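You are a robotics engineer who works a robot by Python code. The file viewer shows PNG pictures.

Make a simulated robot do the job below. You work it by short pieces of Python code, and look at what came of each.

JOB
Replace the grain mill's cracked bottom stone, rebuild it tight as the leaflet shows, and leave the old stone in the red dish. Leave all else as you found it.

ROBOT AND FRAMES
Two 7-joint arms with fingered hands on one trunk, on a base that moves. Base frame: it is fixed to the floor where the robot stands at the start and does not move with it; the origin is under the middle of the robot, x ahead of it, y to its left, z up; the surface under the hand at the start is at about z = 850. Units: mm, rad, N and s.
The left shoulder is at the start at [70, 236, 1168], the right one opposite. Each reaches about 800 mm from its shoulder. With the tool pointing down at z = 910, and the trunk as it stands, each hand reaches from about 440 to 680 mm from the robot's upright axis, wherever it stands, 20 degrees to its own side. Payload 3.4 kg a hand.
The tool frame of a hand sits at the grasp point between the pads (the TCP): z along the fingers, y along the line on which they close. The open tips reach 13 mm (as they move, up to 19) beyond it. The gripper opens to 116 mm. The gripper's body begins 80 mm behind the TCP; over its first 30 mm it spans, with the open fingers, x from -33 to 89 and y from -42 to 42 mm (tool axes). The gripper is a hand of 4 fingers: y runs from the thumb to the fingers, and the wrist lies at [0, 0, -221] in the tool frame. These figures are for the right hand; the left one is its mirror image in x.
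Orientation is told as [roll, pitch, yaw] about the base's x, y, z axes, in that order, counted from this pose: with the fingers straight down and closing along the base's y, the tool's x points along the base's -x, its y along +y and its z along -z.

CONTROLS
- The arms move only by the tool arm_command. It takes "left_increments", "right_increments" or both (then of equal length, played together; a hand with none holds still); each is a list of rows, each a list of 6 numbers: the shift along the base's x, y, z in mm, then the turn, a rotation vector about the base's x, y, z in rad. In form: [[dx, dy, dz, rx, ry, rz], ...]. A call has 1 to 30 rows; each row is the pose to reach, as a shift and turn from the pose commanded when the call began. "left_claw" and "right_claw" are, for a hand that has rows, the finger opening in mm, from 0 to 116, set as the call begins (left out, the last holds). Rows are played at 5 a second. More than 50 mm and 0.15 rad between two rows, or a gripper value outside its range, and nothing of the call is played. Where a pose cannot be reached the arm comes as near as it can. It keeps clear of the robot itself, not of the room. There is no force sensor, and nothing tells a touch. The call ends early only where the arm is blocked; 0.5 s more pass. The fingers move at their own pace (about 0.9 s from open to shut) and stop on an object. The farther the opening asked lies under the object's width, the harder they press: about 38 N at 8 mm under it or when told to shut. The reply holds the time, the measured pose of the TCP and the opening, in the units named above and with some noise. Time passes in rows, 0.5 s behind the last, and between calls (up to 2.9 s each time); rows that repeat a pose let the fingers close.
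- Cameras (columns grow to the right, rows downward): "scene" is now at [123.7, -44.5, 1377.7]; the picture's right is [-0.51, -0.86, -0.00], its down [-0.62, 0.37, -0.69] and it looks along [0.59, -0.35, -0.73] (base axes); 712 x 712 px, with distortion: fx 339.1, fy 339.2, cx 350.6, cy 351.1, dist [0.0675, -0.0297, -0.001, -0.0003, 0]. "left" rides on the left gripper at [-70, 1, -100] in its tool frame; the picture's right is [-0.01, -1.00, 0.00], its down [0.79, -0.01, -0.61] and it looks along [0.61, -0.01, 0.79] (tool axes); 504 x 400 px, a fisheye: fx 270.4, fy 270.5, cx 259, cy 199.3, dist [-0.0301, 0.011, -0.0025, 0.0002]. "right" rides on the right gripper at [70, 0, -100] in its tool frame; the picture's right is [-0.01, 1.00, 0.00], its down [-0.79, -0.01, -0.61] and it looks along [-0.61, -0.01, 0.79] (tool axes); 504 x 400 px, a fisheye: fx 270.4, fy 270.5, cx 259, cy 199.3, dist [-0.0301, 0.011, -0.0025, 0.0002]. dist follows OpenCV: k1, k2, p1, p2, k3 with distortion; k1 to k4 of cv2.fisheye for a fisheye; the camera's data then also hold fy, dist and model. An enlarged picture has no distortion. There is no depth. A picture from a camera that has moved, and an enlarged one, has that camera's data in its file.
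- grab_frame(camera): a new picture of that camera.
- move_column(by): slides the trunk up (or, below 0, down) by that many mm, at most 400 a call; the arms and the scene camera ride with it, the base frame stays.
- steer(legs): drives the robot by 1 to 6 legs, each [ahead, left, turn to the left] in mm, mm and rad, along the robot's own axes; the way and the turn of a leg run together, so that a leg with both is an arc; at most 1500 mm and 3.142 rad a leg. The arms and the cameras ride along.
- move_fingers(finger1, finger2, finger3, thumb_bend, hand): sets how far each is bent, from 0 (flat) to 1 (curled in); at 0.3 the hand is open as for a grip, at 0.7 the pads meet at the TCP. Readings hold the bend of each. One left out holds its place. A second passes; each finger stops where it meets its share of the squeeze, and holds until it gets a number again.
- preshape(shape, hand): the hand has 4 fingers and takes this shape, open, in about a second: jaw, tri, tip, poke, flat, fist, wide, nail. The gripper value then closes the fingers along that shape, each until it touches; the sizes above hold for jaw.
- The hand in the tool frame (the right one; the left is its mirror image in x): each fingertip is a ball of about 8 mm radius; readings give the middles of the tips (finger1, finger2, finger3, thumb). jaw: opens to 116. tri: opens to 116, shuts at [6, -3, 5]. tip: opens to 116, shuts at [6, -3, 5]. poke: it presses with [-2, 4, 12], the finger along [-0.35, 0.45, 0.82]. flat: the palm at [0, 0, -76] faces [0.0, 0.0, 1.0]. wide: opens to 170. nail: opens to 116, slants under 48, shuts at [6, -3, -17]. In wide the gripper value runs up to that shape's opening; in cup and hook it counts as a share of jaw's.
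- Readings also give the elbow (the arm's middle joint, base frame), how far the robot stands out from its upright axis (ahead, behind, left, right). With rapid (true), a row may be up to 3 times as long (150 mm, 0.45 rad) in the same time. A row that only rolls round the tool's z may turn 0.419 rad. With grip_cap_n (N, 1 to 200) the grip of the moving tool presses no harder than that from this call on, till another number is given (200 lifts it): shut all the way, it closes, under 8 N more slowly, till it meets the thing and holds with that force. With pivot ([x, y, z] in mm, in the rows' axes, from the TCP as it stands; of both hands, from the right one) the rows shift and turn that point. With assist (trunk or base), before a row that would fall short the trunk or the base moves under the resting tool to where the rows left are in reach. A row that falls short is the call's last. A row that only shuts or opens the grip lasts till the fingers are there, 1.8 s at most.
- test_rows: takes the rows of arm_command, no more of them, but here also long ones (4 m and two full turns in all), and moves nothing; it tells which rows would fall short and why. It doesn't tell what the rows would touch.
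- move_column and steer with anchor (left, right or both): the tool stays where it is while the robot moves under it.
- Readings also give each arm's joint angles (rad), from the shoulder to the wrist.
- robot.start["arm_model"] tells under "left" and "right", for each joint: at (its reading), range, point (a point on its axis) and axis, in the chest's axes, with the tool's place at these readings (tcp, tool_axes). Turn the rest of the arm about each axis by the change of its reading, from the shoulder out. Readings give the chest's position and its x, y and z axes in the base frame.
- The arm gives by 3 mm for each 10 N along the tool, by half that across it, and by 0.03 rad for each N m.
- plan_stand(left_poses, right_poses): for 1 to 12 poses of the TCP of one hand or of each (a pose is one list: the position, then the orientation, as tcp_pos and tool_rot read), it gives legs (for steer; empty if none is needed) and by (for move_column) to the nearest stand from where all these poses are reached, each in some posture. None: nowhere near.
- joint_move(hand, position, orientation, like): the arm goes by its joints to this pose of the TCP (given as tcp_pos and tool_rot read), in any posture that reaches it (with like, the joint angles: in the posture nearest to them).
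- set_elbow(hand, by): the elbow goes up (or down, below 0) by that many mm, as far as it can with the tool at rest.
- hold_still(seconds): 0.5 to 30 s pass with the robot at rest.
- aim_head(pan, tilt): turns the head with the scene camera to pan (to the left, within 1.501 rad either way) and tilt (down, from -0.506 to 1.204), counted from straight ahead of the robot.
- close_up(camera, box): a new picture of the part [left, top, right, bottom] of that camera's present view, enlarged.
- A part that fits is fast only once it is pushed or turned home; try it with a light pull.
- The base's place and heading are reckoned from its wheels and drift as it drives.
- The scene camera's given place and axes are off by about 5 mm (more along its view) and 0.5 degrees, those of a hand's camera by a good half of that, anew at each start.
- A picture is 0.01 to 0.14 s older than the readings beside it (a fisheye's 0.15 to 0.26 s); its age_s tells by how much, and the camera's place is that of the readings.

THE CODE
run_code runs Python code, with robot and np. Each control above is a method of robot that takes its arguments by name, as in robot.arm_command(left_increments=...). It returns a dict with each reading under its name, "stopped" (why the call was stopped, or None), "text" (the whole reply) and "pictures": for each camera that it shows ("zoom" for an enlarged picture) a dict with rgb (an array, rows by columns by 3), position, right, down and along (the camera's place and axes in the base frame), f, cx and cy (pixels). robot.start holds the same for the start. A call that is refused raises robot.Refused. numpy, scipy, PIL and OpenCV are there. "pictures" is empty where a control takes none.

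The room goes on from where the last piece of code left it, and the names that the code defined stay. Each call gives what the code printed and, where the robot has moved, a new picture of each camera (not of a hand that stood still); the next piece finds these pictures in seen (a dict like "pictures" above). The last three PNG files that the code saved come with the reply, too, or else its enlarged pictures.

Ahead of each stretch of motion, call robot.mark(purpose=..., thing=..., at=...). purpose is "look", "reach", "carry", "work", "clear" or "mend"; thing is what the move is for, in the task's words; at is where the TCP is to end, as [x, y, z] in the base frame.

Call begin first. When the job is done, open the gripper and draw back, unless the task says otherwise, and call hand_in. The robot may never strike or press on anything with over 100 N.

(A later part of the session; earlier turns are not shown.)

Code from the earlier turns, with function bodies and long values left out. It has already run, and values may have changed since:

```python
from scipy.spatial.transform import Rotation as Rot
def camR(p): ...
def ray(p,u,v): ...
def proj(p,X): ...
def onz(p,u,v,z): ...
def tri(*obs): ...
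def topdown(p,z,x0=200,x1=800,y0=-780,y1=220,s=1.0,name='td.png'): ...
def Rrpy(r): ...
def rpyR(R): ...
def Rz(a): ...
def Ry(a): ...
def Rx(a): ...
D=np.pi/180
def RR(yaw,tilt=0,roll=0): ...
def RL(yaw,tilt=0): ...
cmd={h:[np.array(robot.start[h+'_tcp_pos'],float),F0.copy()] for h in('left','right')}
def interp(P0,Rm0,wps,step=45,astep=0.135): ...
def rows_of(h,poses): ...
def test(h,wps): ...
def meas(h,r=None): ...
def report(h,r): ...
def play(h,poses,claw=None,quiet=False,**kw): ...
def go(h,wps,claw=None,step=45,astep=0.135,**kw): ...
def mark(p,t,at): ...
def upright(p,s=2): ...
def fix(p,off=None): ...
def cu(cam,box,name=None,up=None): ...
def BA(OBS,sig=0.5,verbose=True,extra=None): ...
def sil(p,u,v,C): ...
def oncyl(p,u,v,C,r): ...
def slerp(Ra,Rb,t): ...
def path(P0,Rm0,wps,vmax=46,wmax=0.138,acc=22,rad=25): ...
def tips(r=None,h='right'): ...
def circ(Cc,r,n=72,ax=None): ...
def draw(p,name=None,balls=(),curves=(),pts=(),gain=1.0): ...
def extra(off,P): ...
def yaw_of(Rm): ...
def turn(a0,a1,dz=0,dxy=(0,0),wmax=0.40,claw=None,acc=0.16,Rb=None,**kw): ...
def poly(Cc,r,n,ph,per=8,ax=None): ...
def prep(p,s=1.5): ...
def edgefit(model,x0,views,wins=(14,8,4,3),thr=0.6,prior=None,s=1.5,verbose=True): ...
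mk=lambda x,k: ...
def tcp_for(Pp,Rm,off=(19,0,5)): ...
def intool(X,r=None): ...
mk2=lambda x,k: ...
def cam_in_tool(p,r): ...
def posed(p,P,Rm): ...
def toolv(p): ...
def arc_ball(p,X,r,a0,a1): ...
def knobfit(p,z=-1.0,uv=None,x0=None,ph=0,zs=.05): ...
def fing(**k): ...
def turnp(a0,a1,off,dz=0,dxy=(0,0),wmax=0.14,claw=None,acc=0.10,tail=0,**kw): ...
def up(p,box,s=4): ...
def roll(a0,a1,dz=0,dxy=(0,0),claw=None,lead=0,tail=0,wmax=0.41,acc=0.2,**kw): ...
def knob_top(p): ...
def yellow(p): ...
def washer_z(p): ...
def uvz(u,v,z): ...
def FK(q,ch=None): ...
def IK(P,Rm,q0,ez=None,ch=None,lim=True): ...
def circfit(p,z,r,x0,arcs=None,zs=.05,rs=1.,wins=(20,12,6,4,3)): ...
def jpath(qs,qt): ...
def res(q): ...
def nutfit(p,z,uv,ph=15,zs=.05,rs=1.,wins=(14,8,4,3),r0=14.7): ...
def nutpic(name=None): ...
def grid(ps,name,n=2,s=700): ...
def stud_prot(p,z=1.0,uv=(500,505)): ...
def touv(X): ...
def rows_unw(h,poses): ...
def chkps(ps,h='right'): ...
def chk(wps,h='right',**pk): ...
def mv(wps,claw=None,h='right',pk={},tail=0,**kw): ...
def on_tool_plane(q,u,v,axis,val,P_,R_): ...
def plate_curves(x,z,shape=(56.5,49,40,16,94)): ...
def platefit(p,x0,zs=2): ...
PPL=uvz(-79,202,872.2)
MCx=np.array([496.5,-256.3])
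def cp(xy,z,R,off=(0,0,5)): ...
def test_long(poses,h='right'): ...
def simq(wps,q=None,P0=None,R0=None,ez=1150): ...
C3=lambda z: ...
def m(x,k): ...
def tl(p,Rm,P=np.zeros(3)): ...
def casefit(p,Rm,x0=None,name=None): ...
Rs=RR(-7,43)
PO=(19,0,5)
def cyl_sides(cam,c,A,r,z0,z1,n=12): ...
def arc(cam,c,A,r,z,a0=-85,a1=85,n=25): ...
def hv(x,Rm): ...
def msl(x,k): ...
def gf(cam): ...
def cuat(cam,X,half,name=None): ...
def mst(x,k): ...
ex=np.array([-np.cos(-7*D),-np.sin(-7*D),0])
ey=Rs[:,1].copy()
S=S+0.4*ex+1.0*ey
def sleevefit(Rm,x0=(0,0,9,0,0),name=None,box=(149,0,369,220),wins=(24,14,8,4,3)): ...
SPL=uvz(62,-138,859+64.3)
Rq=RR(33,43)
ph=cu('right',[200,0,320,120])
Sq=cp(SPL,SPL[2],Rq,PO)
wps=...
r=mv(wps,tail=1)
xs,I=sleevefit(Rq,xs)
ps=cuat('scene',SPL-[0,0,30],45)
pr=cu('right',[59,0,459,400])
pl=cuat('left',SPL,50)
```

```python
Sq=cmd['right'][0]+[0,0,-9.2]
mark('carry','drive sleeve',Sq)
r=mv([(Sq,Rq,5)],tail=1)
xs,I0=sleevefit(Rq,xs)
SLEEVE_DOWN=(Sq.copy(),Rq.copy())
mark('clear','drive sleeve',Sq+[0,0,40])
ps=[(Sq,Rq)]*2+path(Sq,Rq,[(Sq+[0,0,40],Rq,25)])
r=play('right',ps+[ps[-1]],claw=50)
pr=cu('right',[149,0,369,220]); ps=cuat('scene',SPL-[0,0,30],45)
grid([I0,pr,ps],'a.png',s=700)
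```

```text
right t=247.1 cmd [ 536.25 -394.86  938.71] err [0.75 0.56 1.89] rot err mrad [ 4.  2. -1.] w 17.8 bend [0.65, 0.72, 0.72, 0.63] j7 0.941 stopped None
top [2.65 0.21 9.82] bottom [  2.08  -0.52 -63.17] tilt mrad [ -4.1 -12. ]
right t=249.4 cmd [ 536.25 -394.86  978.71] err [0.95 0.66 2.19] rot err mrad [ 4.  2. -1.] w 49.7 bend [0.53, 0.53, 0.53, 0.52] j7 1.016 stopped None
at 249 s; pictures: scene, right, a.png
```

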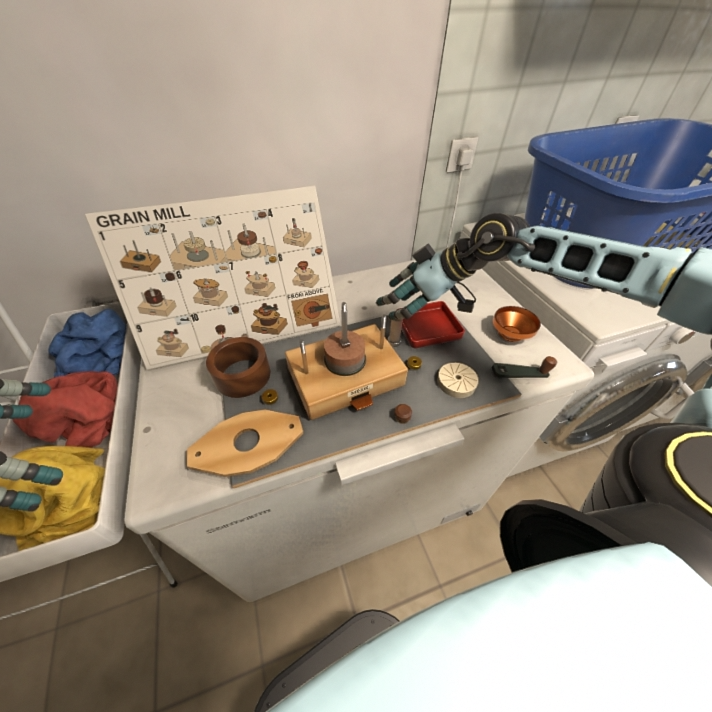

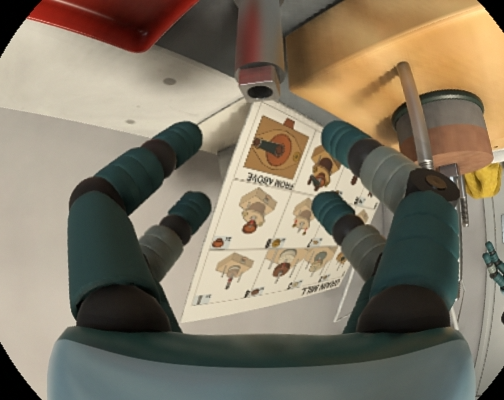

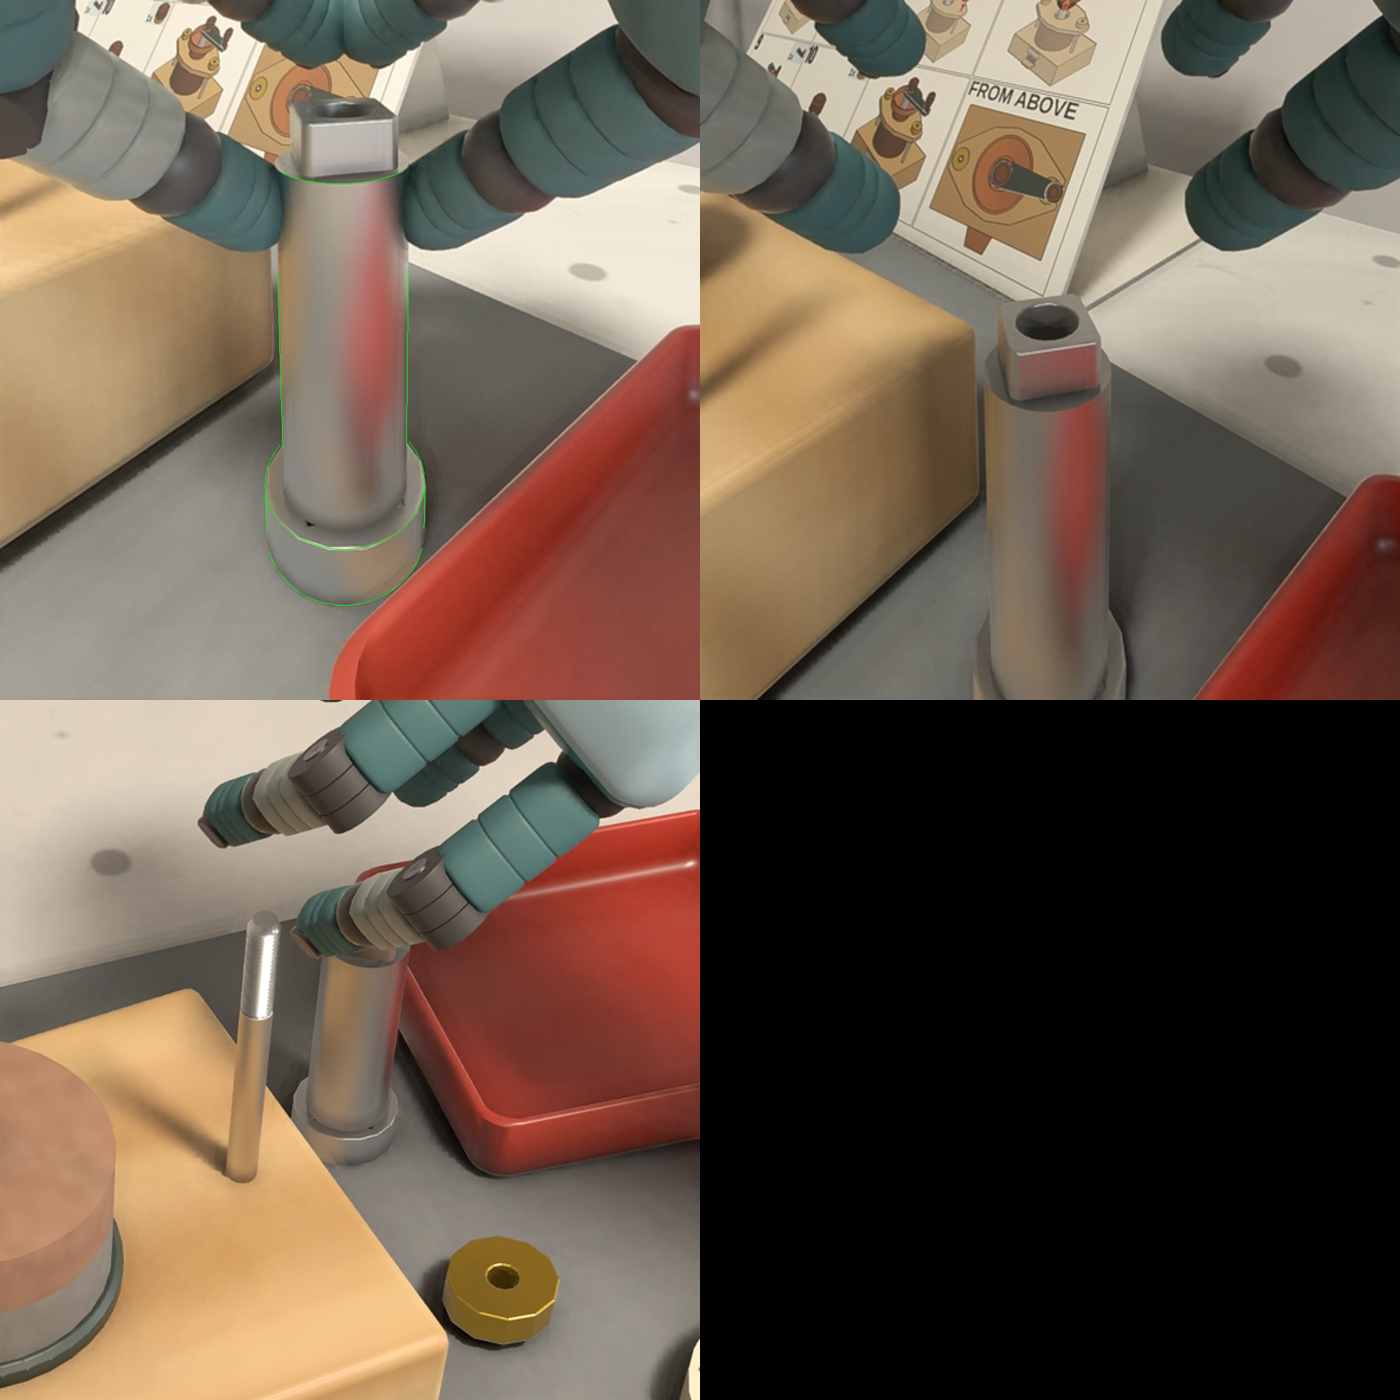

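```python
sxy=np.array([495.7,-256.0])
T=cp(sxy,950.5,Rs,PO)
wps=[(cp((526,-395),1050,RR(28,43),PO),RR(28,43),None,50),(cp((505,-300),1088,RR(3,43),PO),RR(3,43),None,30),(cp(sxy,1076,Rs,PO),Rs,30,15),(T+[0,0,25],Rs,36),(T,Rs,16)]
for P,R in path(cmd['right'][0],cmd['right'][1],wps):
    g=P+R@PO; t1=P+R@[19,54,5]; print(np.round(g),'finger1',np.round(t1),'d axis',round(np.linalg.norm(t1[:2]-MCx)),'d Rpost',round(np.linalg.norm(t1[:2]-[486.4,-333.5])))
print(chk(wps))
```

```text
[ 527. -400.  977.] finger1 [ 498. -354.  977.] d axis 98 d Rpost 24
[ 527. -397. 1013.] finger1 [ 500. -350. 1013.] d axis 94 d Rpost 21
[ 523. -380. 1053.] finger1 [ 500. -331. 1053.] d axis 75 d Rpost 14
[ 516. -351. 1068.] finger1 [ 501. -299. 1068.] d axis 43 d Rpost 37
[ 510. -321. 1079.] finger1 [ 501. -268. 1079.] d axis 13 d Rpost 67
[ 504. -294. 1085.] finger1 [ 502. -240. 1085.] d axis 18 d Rpost 95
[ 499. -270. 1080.] finger1 [ 502. -216. 1080.] d axis 40 d Rpost 118
[ 496. -256. 1057.] finger1 [ 502. -202. 1057.] d axis 54 d Rpost 132
[ 496. -256. 1021.] finger1 [ 502. -202. 1021.] d axis 54 d Rpost 132
[ 496. -256.  986.] finger1 [ 502. -202.  986.] d axis 54 d Rpost 132
[ 496. -256.  962.] finger1 [ 502. -202.  962.] d axis 54 d Rpost 132
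[ 496. -256.  950.] finger1 [ 502. -202.  950.] d axis 54 d Rpost 132
every row is in reach
at 249 s; pictures: scene
```

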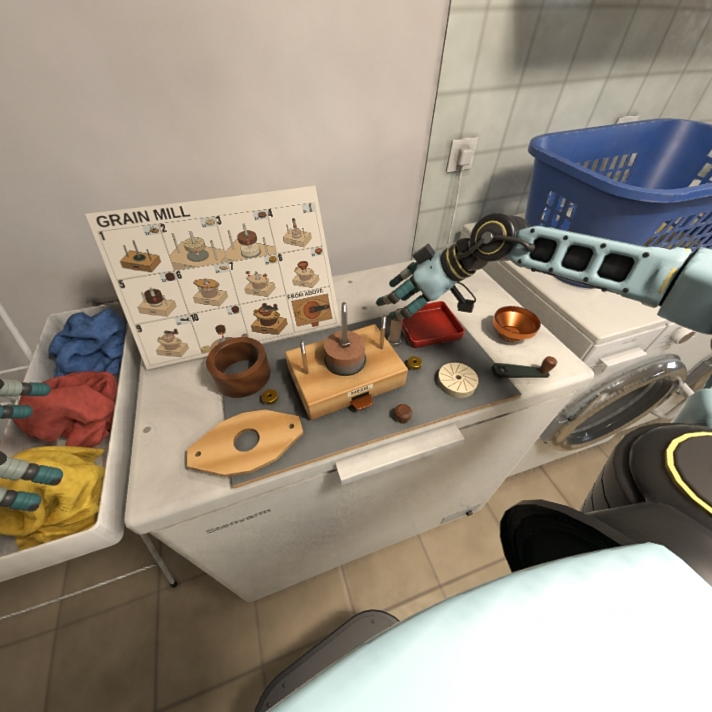

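```python
wps[0]=(cp((532,-404),1055,RR(30,43),PO),RR(30,43),None,45)
mark('reach','top stone',T)
r=mv(wps,claw=92,tail=1); print(r['right_fingertips'])
def stonefit(Rm,x0=(0,0,7,0,0),name=None,h=18.3,R_=38.0,box=(119,0,399,280),wins=(24,14,8,4,3),bottom=True,hole=None):
    "x: centre of the stone's top face from the pinch point"
    pr=cu('right',list(box)); tv=tl(pr,Rm); g=Rm@np.array(PO,float); cam=tv['position']
    def m(x,k):
        A=Rot.from_rotvec([x[3],x[4],0]).as_matrix(); c=g+x[:3]
        cs=[arc(cam,c,A,R_,0,-180,180,73)]+cyl_sides(cam,c,A,R_,-h+1,-1,6)
        if bottom: cs.append(arc(cam,c,A,R_,-h,-65,65,31))
        if hole: cs.append(arc(cam,c,A,hole,0,-180,180,25))
        return cs
    x=edgefit(m,x0,[tv],prior=[5,5,4,.06,.06],wins=wins,verbose=False)
    A=Rot.from_rotvec([x[3],x[4],0]).as_matrix(); n=hv(A[:,2]*1000,Rm)
    print('top',hv(x,Rm),'bottom',hv(x[:3]+A@[0,0,-h],Rm),'axis lean mrad',n[:2].round(0))
    return x,draw(tv,name,curves=m(x,0),gain=1.5)
xt,I=stonefit(Rs)
pl=cuat('left',[496,-257,985],55); ps=cuat('scene',[496,-257,970],55)
grid([I,cu('right',[59,0,459,400]),pl,ps],'a.png',s=800)
```

```text
right t=253.1 cmd [ 506.11 -257.28  967.11] err [ 1.69  1.18 -1.01] rot err mrad [ 2. -2.  2.] w 91.0 bend [0.39, 0.38, 0.38, 0.39] j7 2.896 stopped None
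[[19.1, 53.7, 6.2], [-18.9, 54.3, 4.9], [-19.1, -53.6, 5.4], [19.7, -54.7, 3.4]]
top [ 0.02 -1.67  6.15] bottom [  0.14  -1.8  -12.15] axis lean mrad [-7.  7.]
at 253 s; pictures: scene, right, a.png
```

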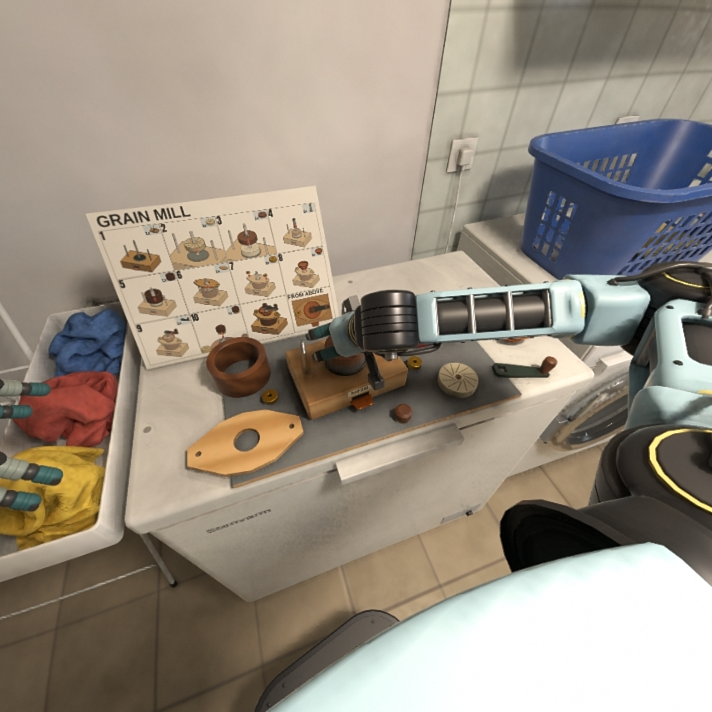

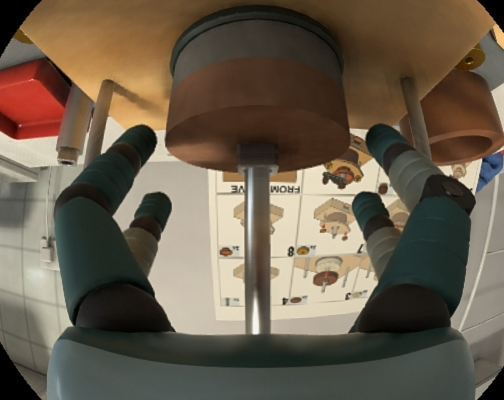

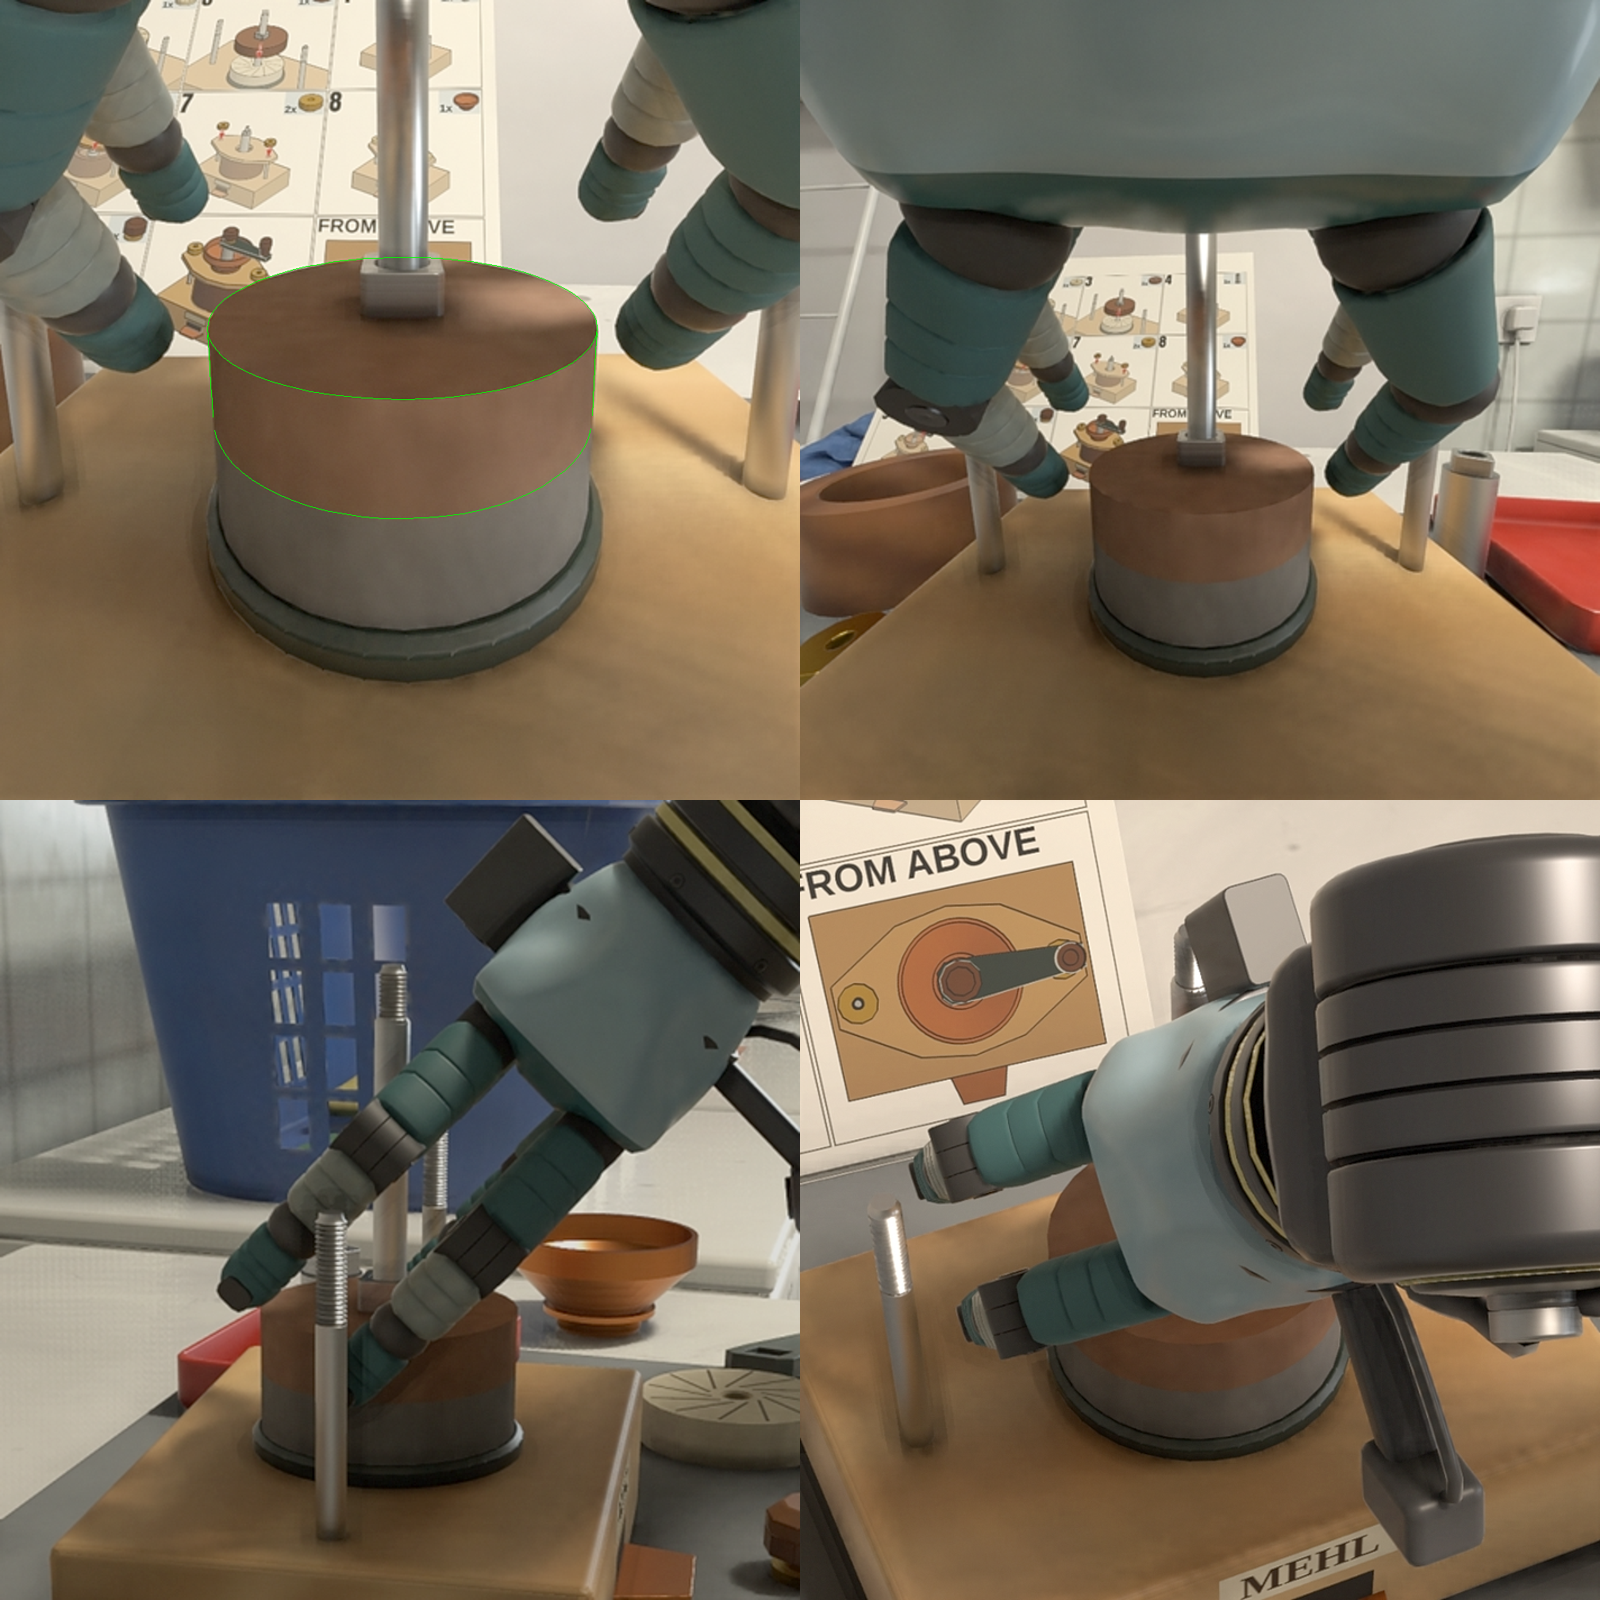

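```python
T=T-1.6*ey+[0,0,-1.2]+0.3*ex
r=play('right',[(T,Rs)]*3,claw=60,grip_cap_n=18); print(r['right_fingertips'])
xt,I=stonefit(Rs,xt)
pl=cuat('left',[496,-257,985],55)
grid([I,pl],'a.png',s=800)
```

```text
right t=254.2 cmd [ 505.61 -258.83  965.91] err [-0.61 -0.47 -0.51] rot err mrad [ 2. -2.  2.] w 53.1 bend [0.46, 0.68, 0.68, 0.48] j7 2.894 stopped None
[[18.4, 43.5, 4.9], [-19.2, 13.0, 0.6], [-18.8, -13.7, 0.9], [19.9, -41.3, 4.8]]
top [-0.85  1.07  7.27] bottom [ -0.72   0.92 -11.03] axis lean mrad [-7.  8.]
at 254 s; pictures: scene, right, a.png
```

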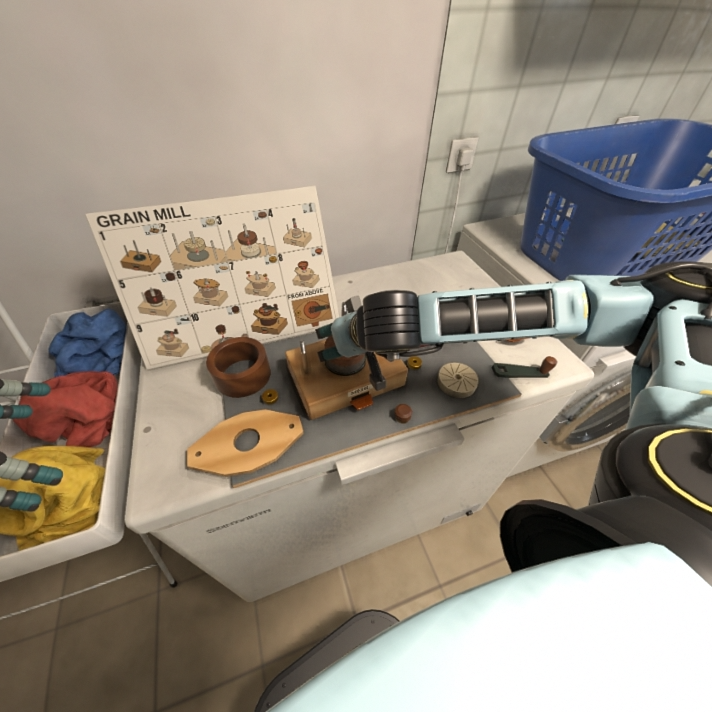

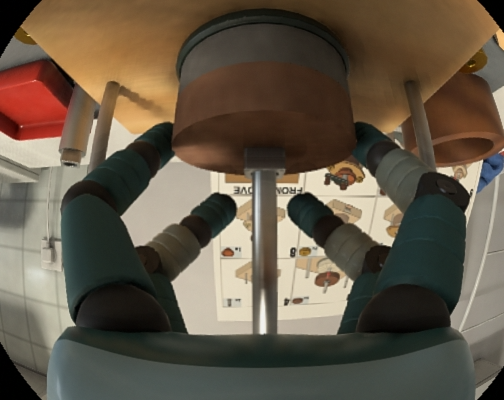

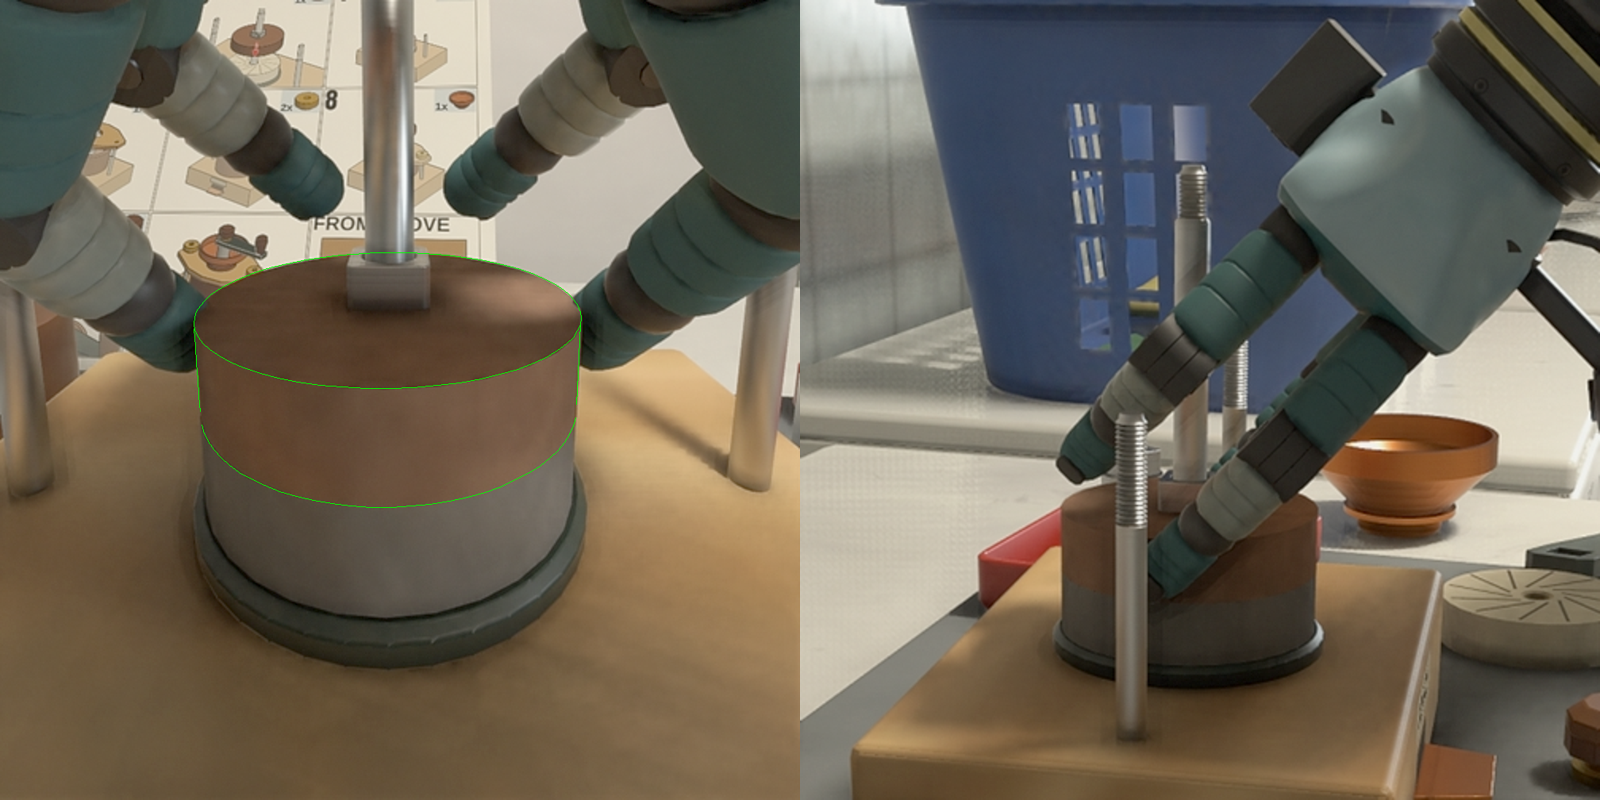

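```python
TOP_ON=(T+0.6*ey,Rs.copy(),xt.copy())
Rt=RR(38,43); TPL=np.array([PPL[0],PPL[1],868+11.0])
mark('carry','top stone',cp(TPL,TPL[2],Rt,PO))
T1=T+0.6*ey
r=mv([(T1+[0,0,35],Rs,8)],tail=1); print(r['right_fingertips'])
xt,I=stonefit(Rs,xt)
pl=cuat('left',[496,-257,985],55)
grid([I,pl],'a.png',s=800)
```

```text
right t=256.0 cmd [ 505.69 -258.23 1000.91] err [ 1.01 -0.57  0.69] rot err mrad [ 2. -2.  2.] w 62.6 bend [0.45, 0.52, 0.53, 0.47] j7 2.84 stopped None
[[18.8, 43.9, 4.6], [-19.1, 34.6, 4.6], [-19.4, -33.5, 4.3], [18.9, -41.9, 5.2]]
top [-1.41  1.46  6.74] bottom [ -1.3    1.3  -11.56] axis lean mrad [-6.  8.]
at 256 s; pictures: scene, right, a.png
```

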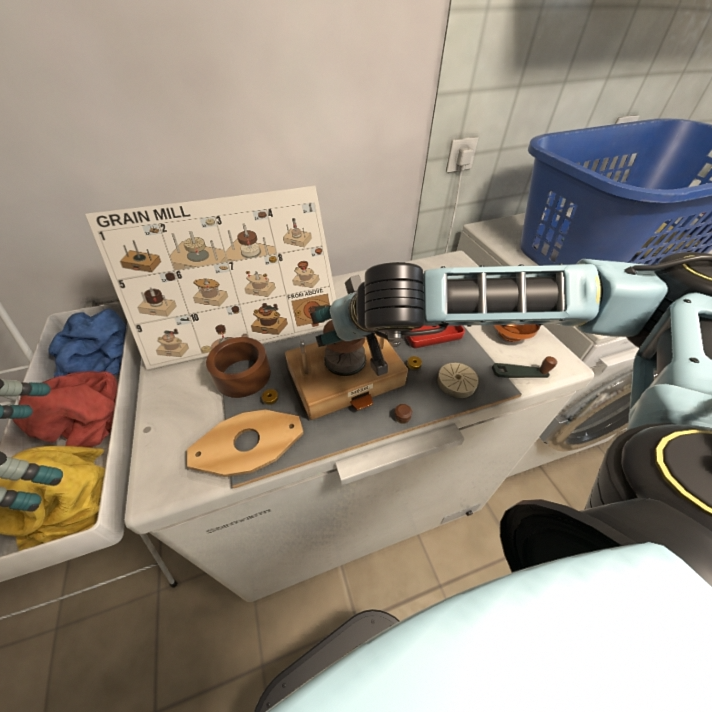

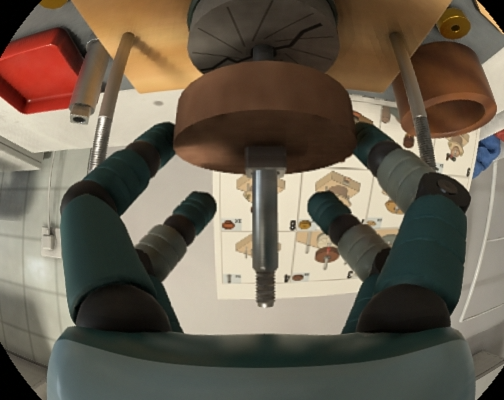

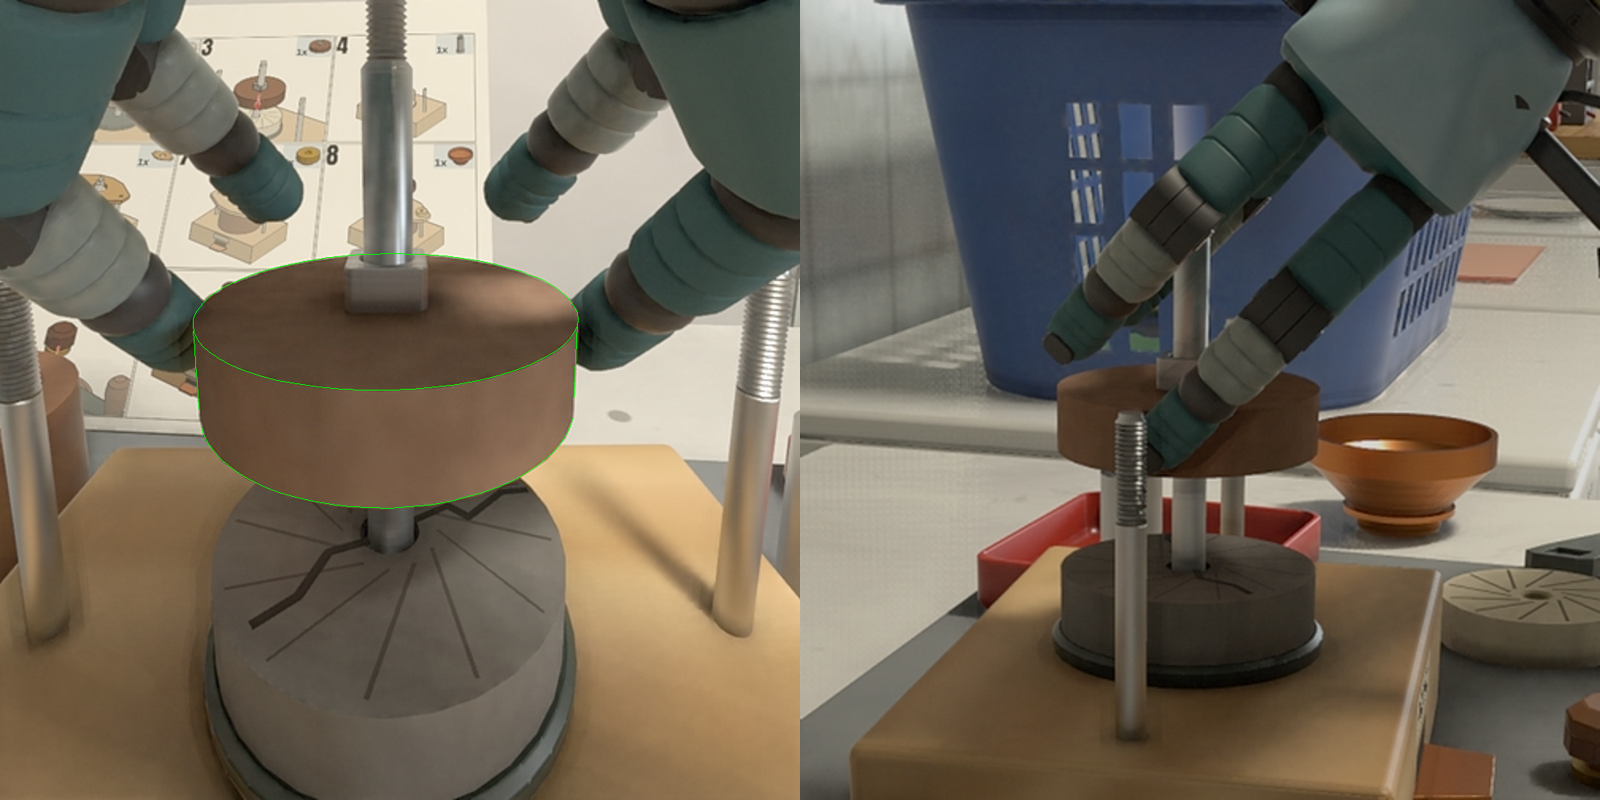

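```python
for i in range(3):
    r=robot.grab_frame(camera='right'); print(r.get('time'),r.get('right_bend'),r.get('right_fingertips'),r.get('right_gripper_width'))
print(r['text'][:600])
xt,I=stonefit(Rs,xt,name='a.png')
```

```text
None None None None
None None None None
None None None None
taken
top [-1.39  1.47  6.76] bottom [ -1.29   1.32 -11.54] axis lean mrad [-6.  8.]
at 256 s; pictures: a.png
```

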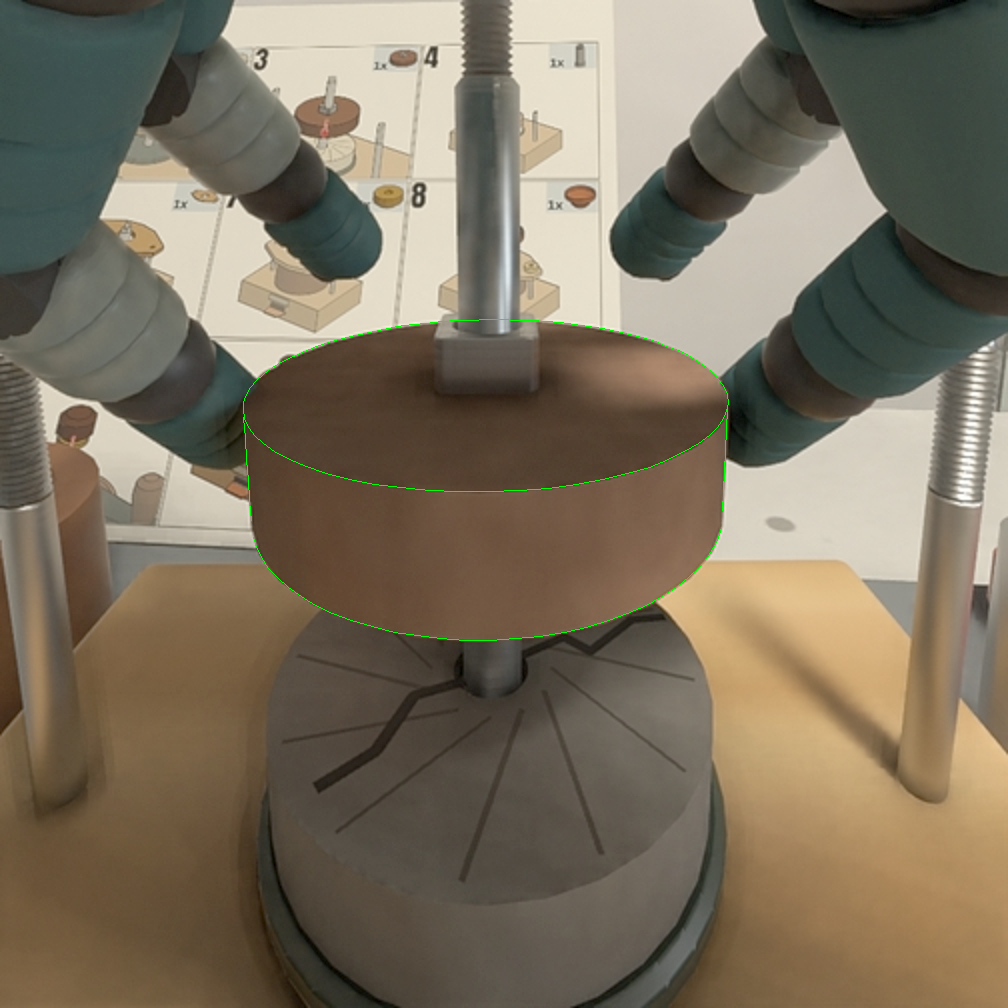

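```python
wps=[(T1+[0,0,116],Rs,12,3),(T1+[0,0,134],Rs,14)]
r=mv(wps,claw=0,grip_cap_n=18,tail=1); print(r['right_fingertips'])
xt,I=stonefit(Rs,xt)
pl=cuat('left',[496,-257,1060],40)
grid([I,pl],'a.png',s=800)
```

```text
right t=258.4 cmd [ 505.69 -258.23 1099.91] err [0.21 0.03 2.49] rot err mrad [ 2. -2.  2.] w 51.6 bend [0.45, 0.71, 0.71, 0.48] j7 2.712 stopped None
[[18.8, 43.9, 4.6], [-18.9, 9.0, -0.9], [-19.1, -9.1, -0.9], [17.9, -40.1, 4.1]]
top [-2.23  1.99  6.95] bottom [ -2.18   1.69 -11.35] axis lean mrad [-3. 16.]
at 258 s; pictures: scene, right, a.png
```

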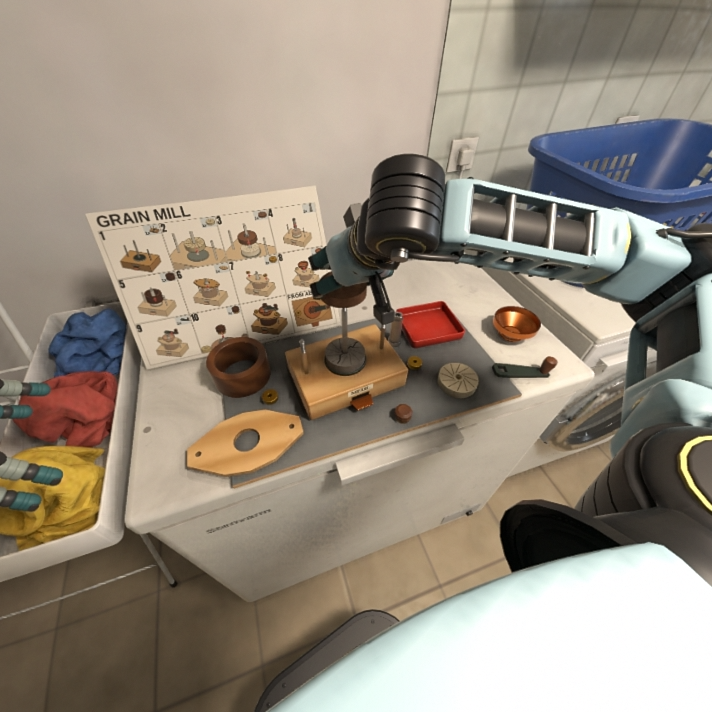

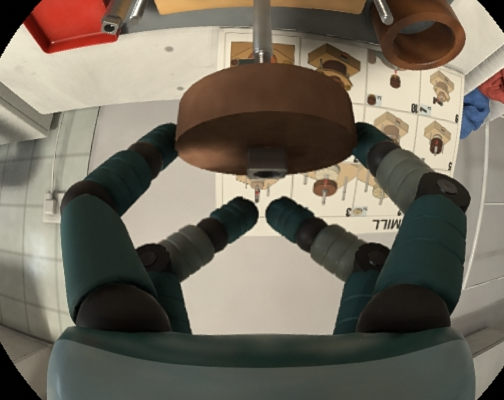

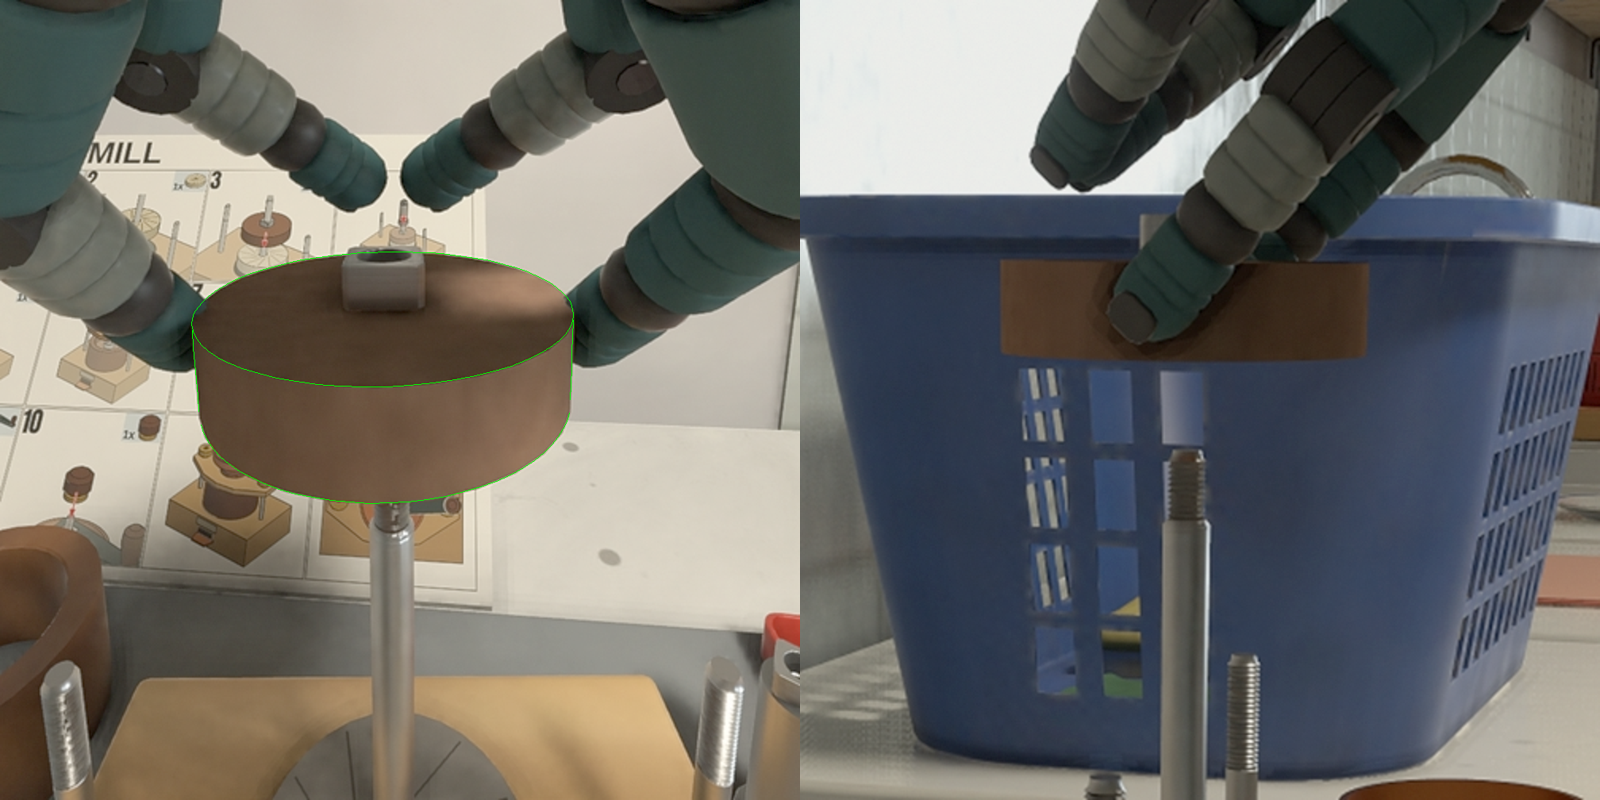

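```python
Tt=cp(TPL,TPL[2],Rt,PO)
wps=[(cp((478,-150),1080,RR(18,43),PO),RR(18,43),None,50),(Tt+[0,0,110],Rt,None,50),(Tt+[0,0,28],Rt),(Tt+[0,0,7],Rt,12)]
ps=path(cmd['right'][0],cmd['right'][1],wps,acc=16)
for P,R in ps:
    g=P+R@PO; print(np.round(g),'d axis',round(np.linalg.norm(g[:2]-MCx)),'d Lpost',round(np.linalg.norm(g[:2]-[506.2,-179.1])))
r=mv(wps,pk=dict(acc=16),tail=1); print(r['right_fingertips'],r['right_elbow'])
xt,I=stonefit(Rt,xt*[0,0,1,0,0])
grid([I,cuat('scene',TPL,55),cuat('left',TPL,70)],'a.png',s=700)
```

```text
[ 494. -249. 1083.] d axis 8 d Lpost 71
[ 491. -231. 1082.] d axis 26 d Lpost 54
[ 486. -203. 1082.] d axis 54 d Lpost 31
[ 481. -171. 1079.] d axis 87 d Lpost 26
[ 476. -136. 1066.] d axis 122 d Lpost 53
[ 470. -102. 1041.] d axis 156 d Lpost 85
[ 465.  -70. 1014.] d axis 189 d Lpost 117
[461. -45. 981.] d axis 214 d Lpost 142
[460. -39. 940.] d axis 221 d Lpost 148
[460. -39. 911.] d axis 221 d Lpost 148
[460. -39. 895.] d axis 221 d Lpost 148
[460. -39. 886.] d axis 221 d Lpost 148
right t=261.2 cmd [468.49 -32.23 902.61] err [-0.89  1.43  2.39] rot err mrad [ 0.  6. -1.] w 51.1 bend [0.46, 0.71, 0.71, 0.48] j7 2.47 stopped None
[[18.2, 42.8, 6.0], [-18.6, 10.1, -1.5], [-19.1, -9.1, -0.9], [17.9, -40.1, 4.1]] [258.3, -414.9, 1101.1]
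top [-3.15  1.94  6.79] bottom [ -2.82   1.66 -11.51] axis lean mrad [-18.  15.]
at 261 s; pictures: scene, right, a.png
```

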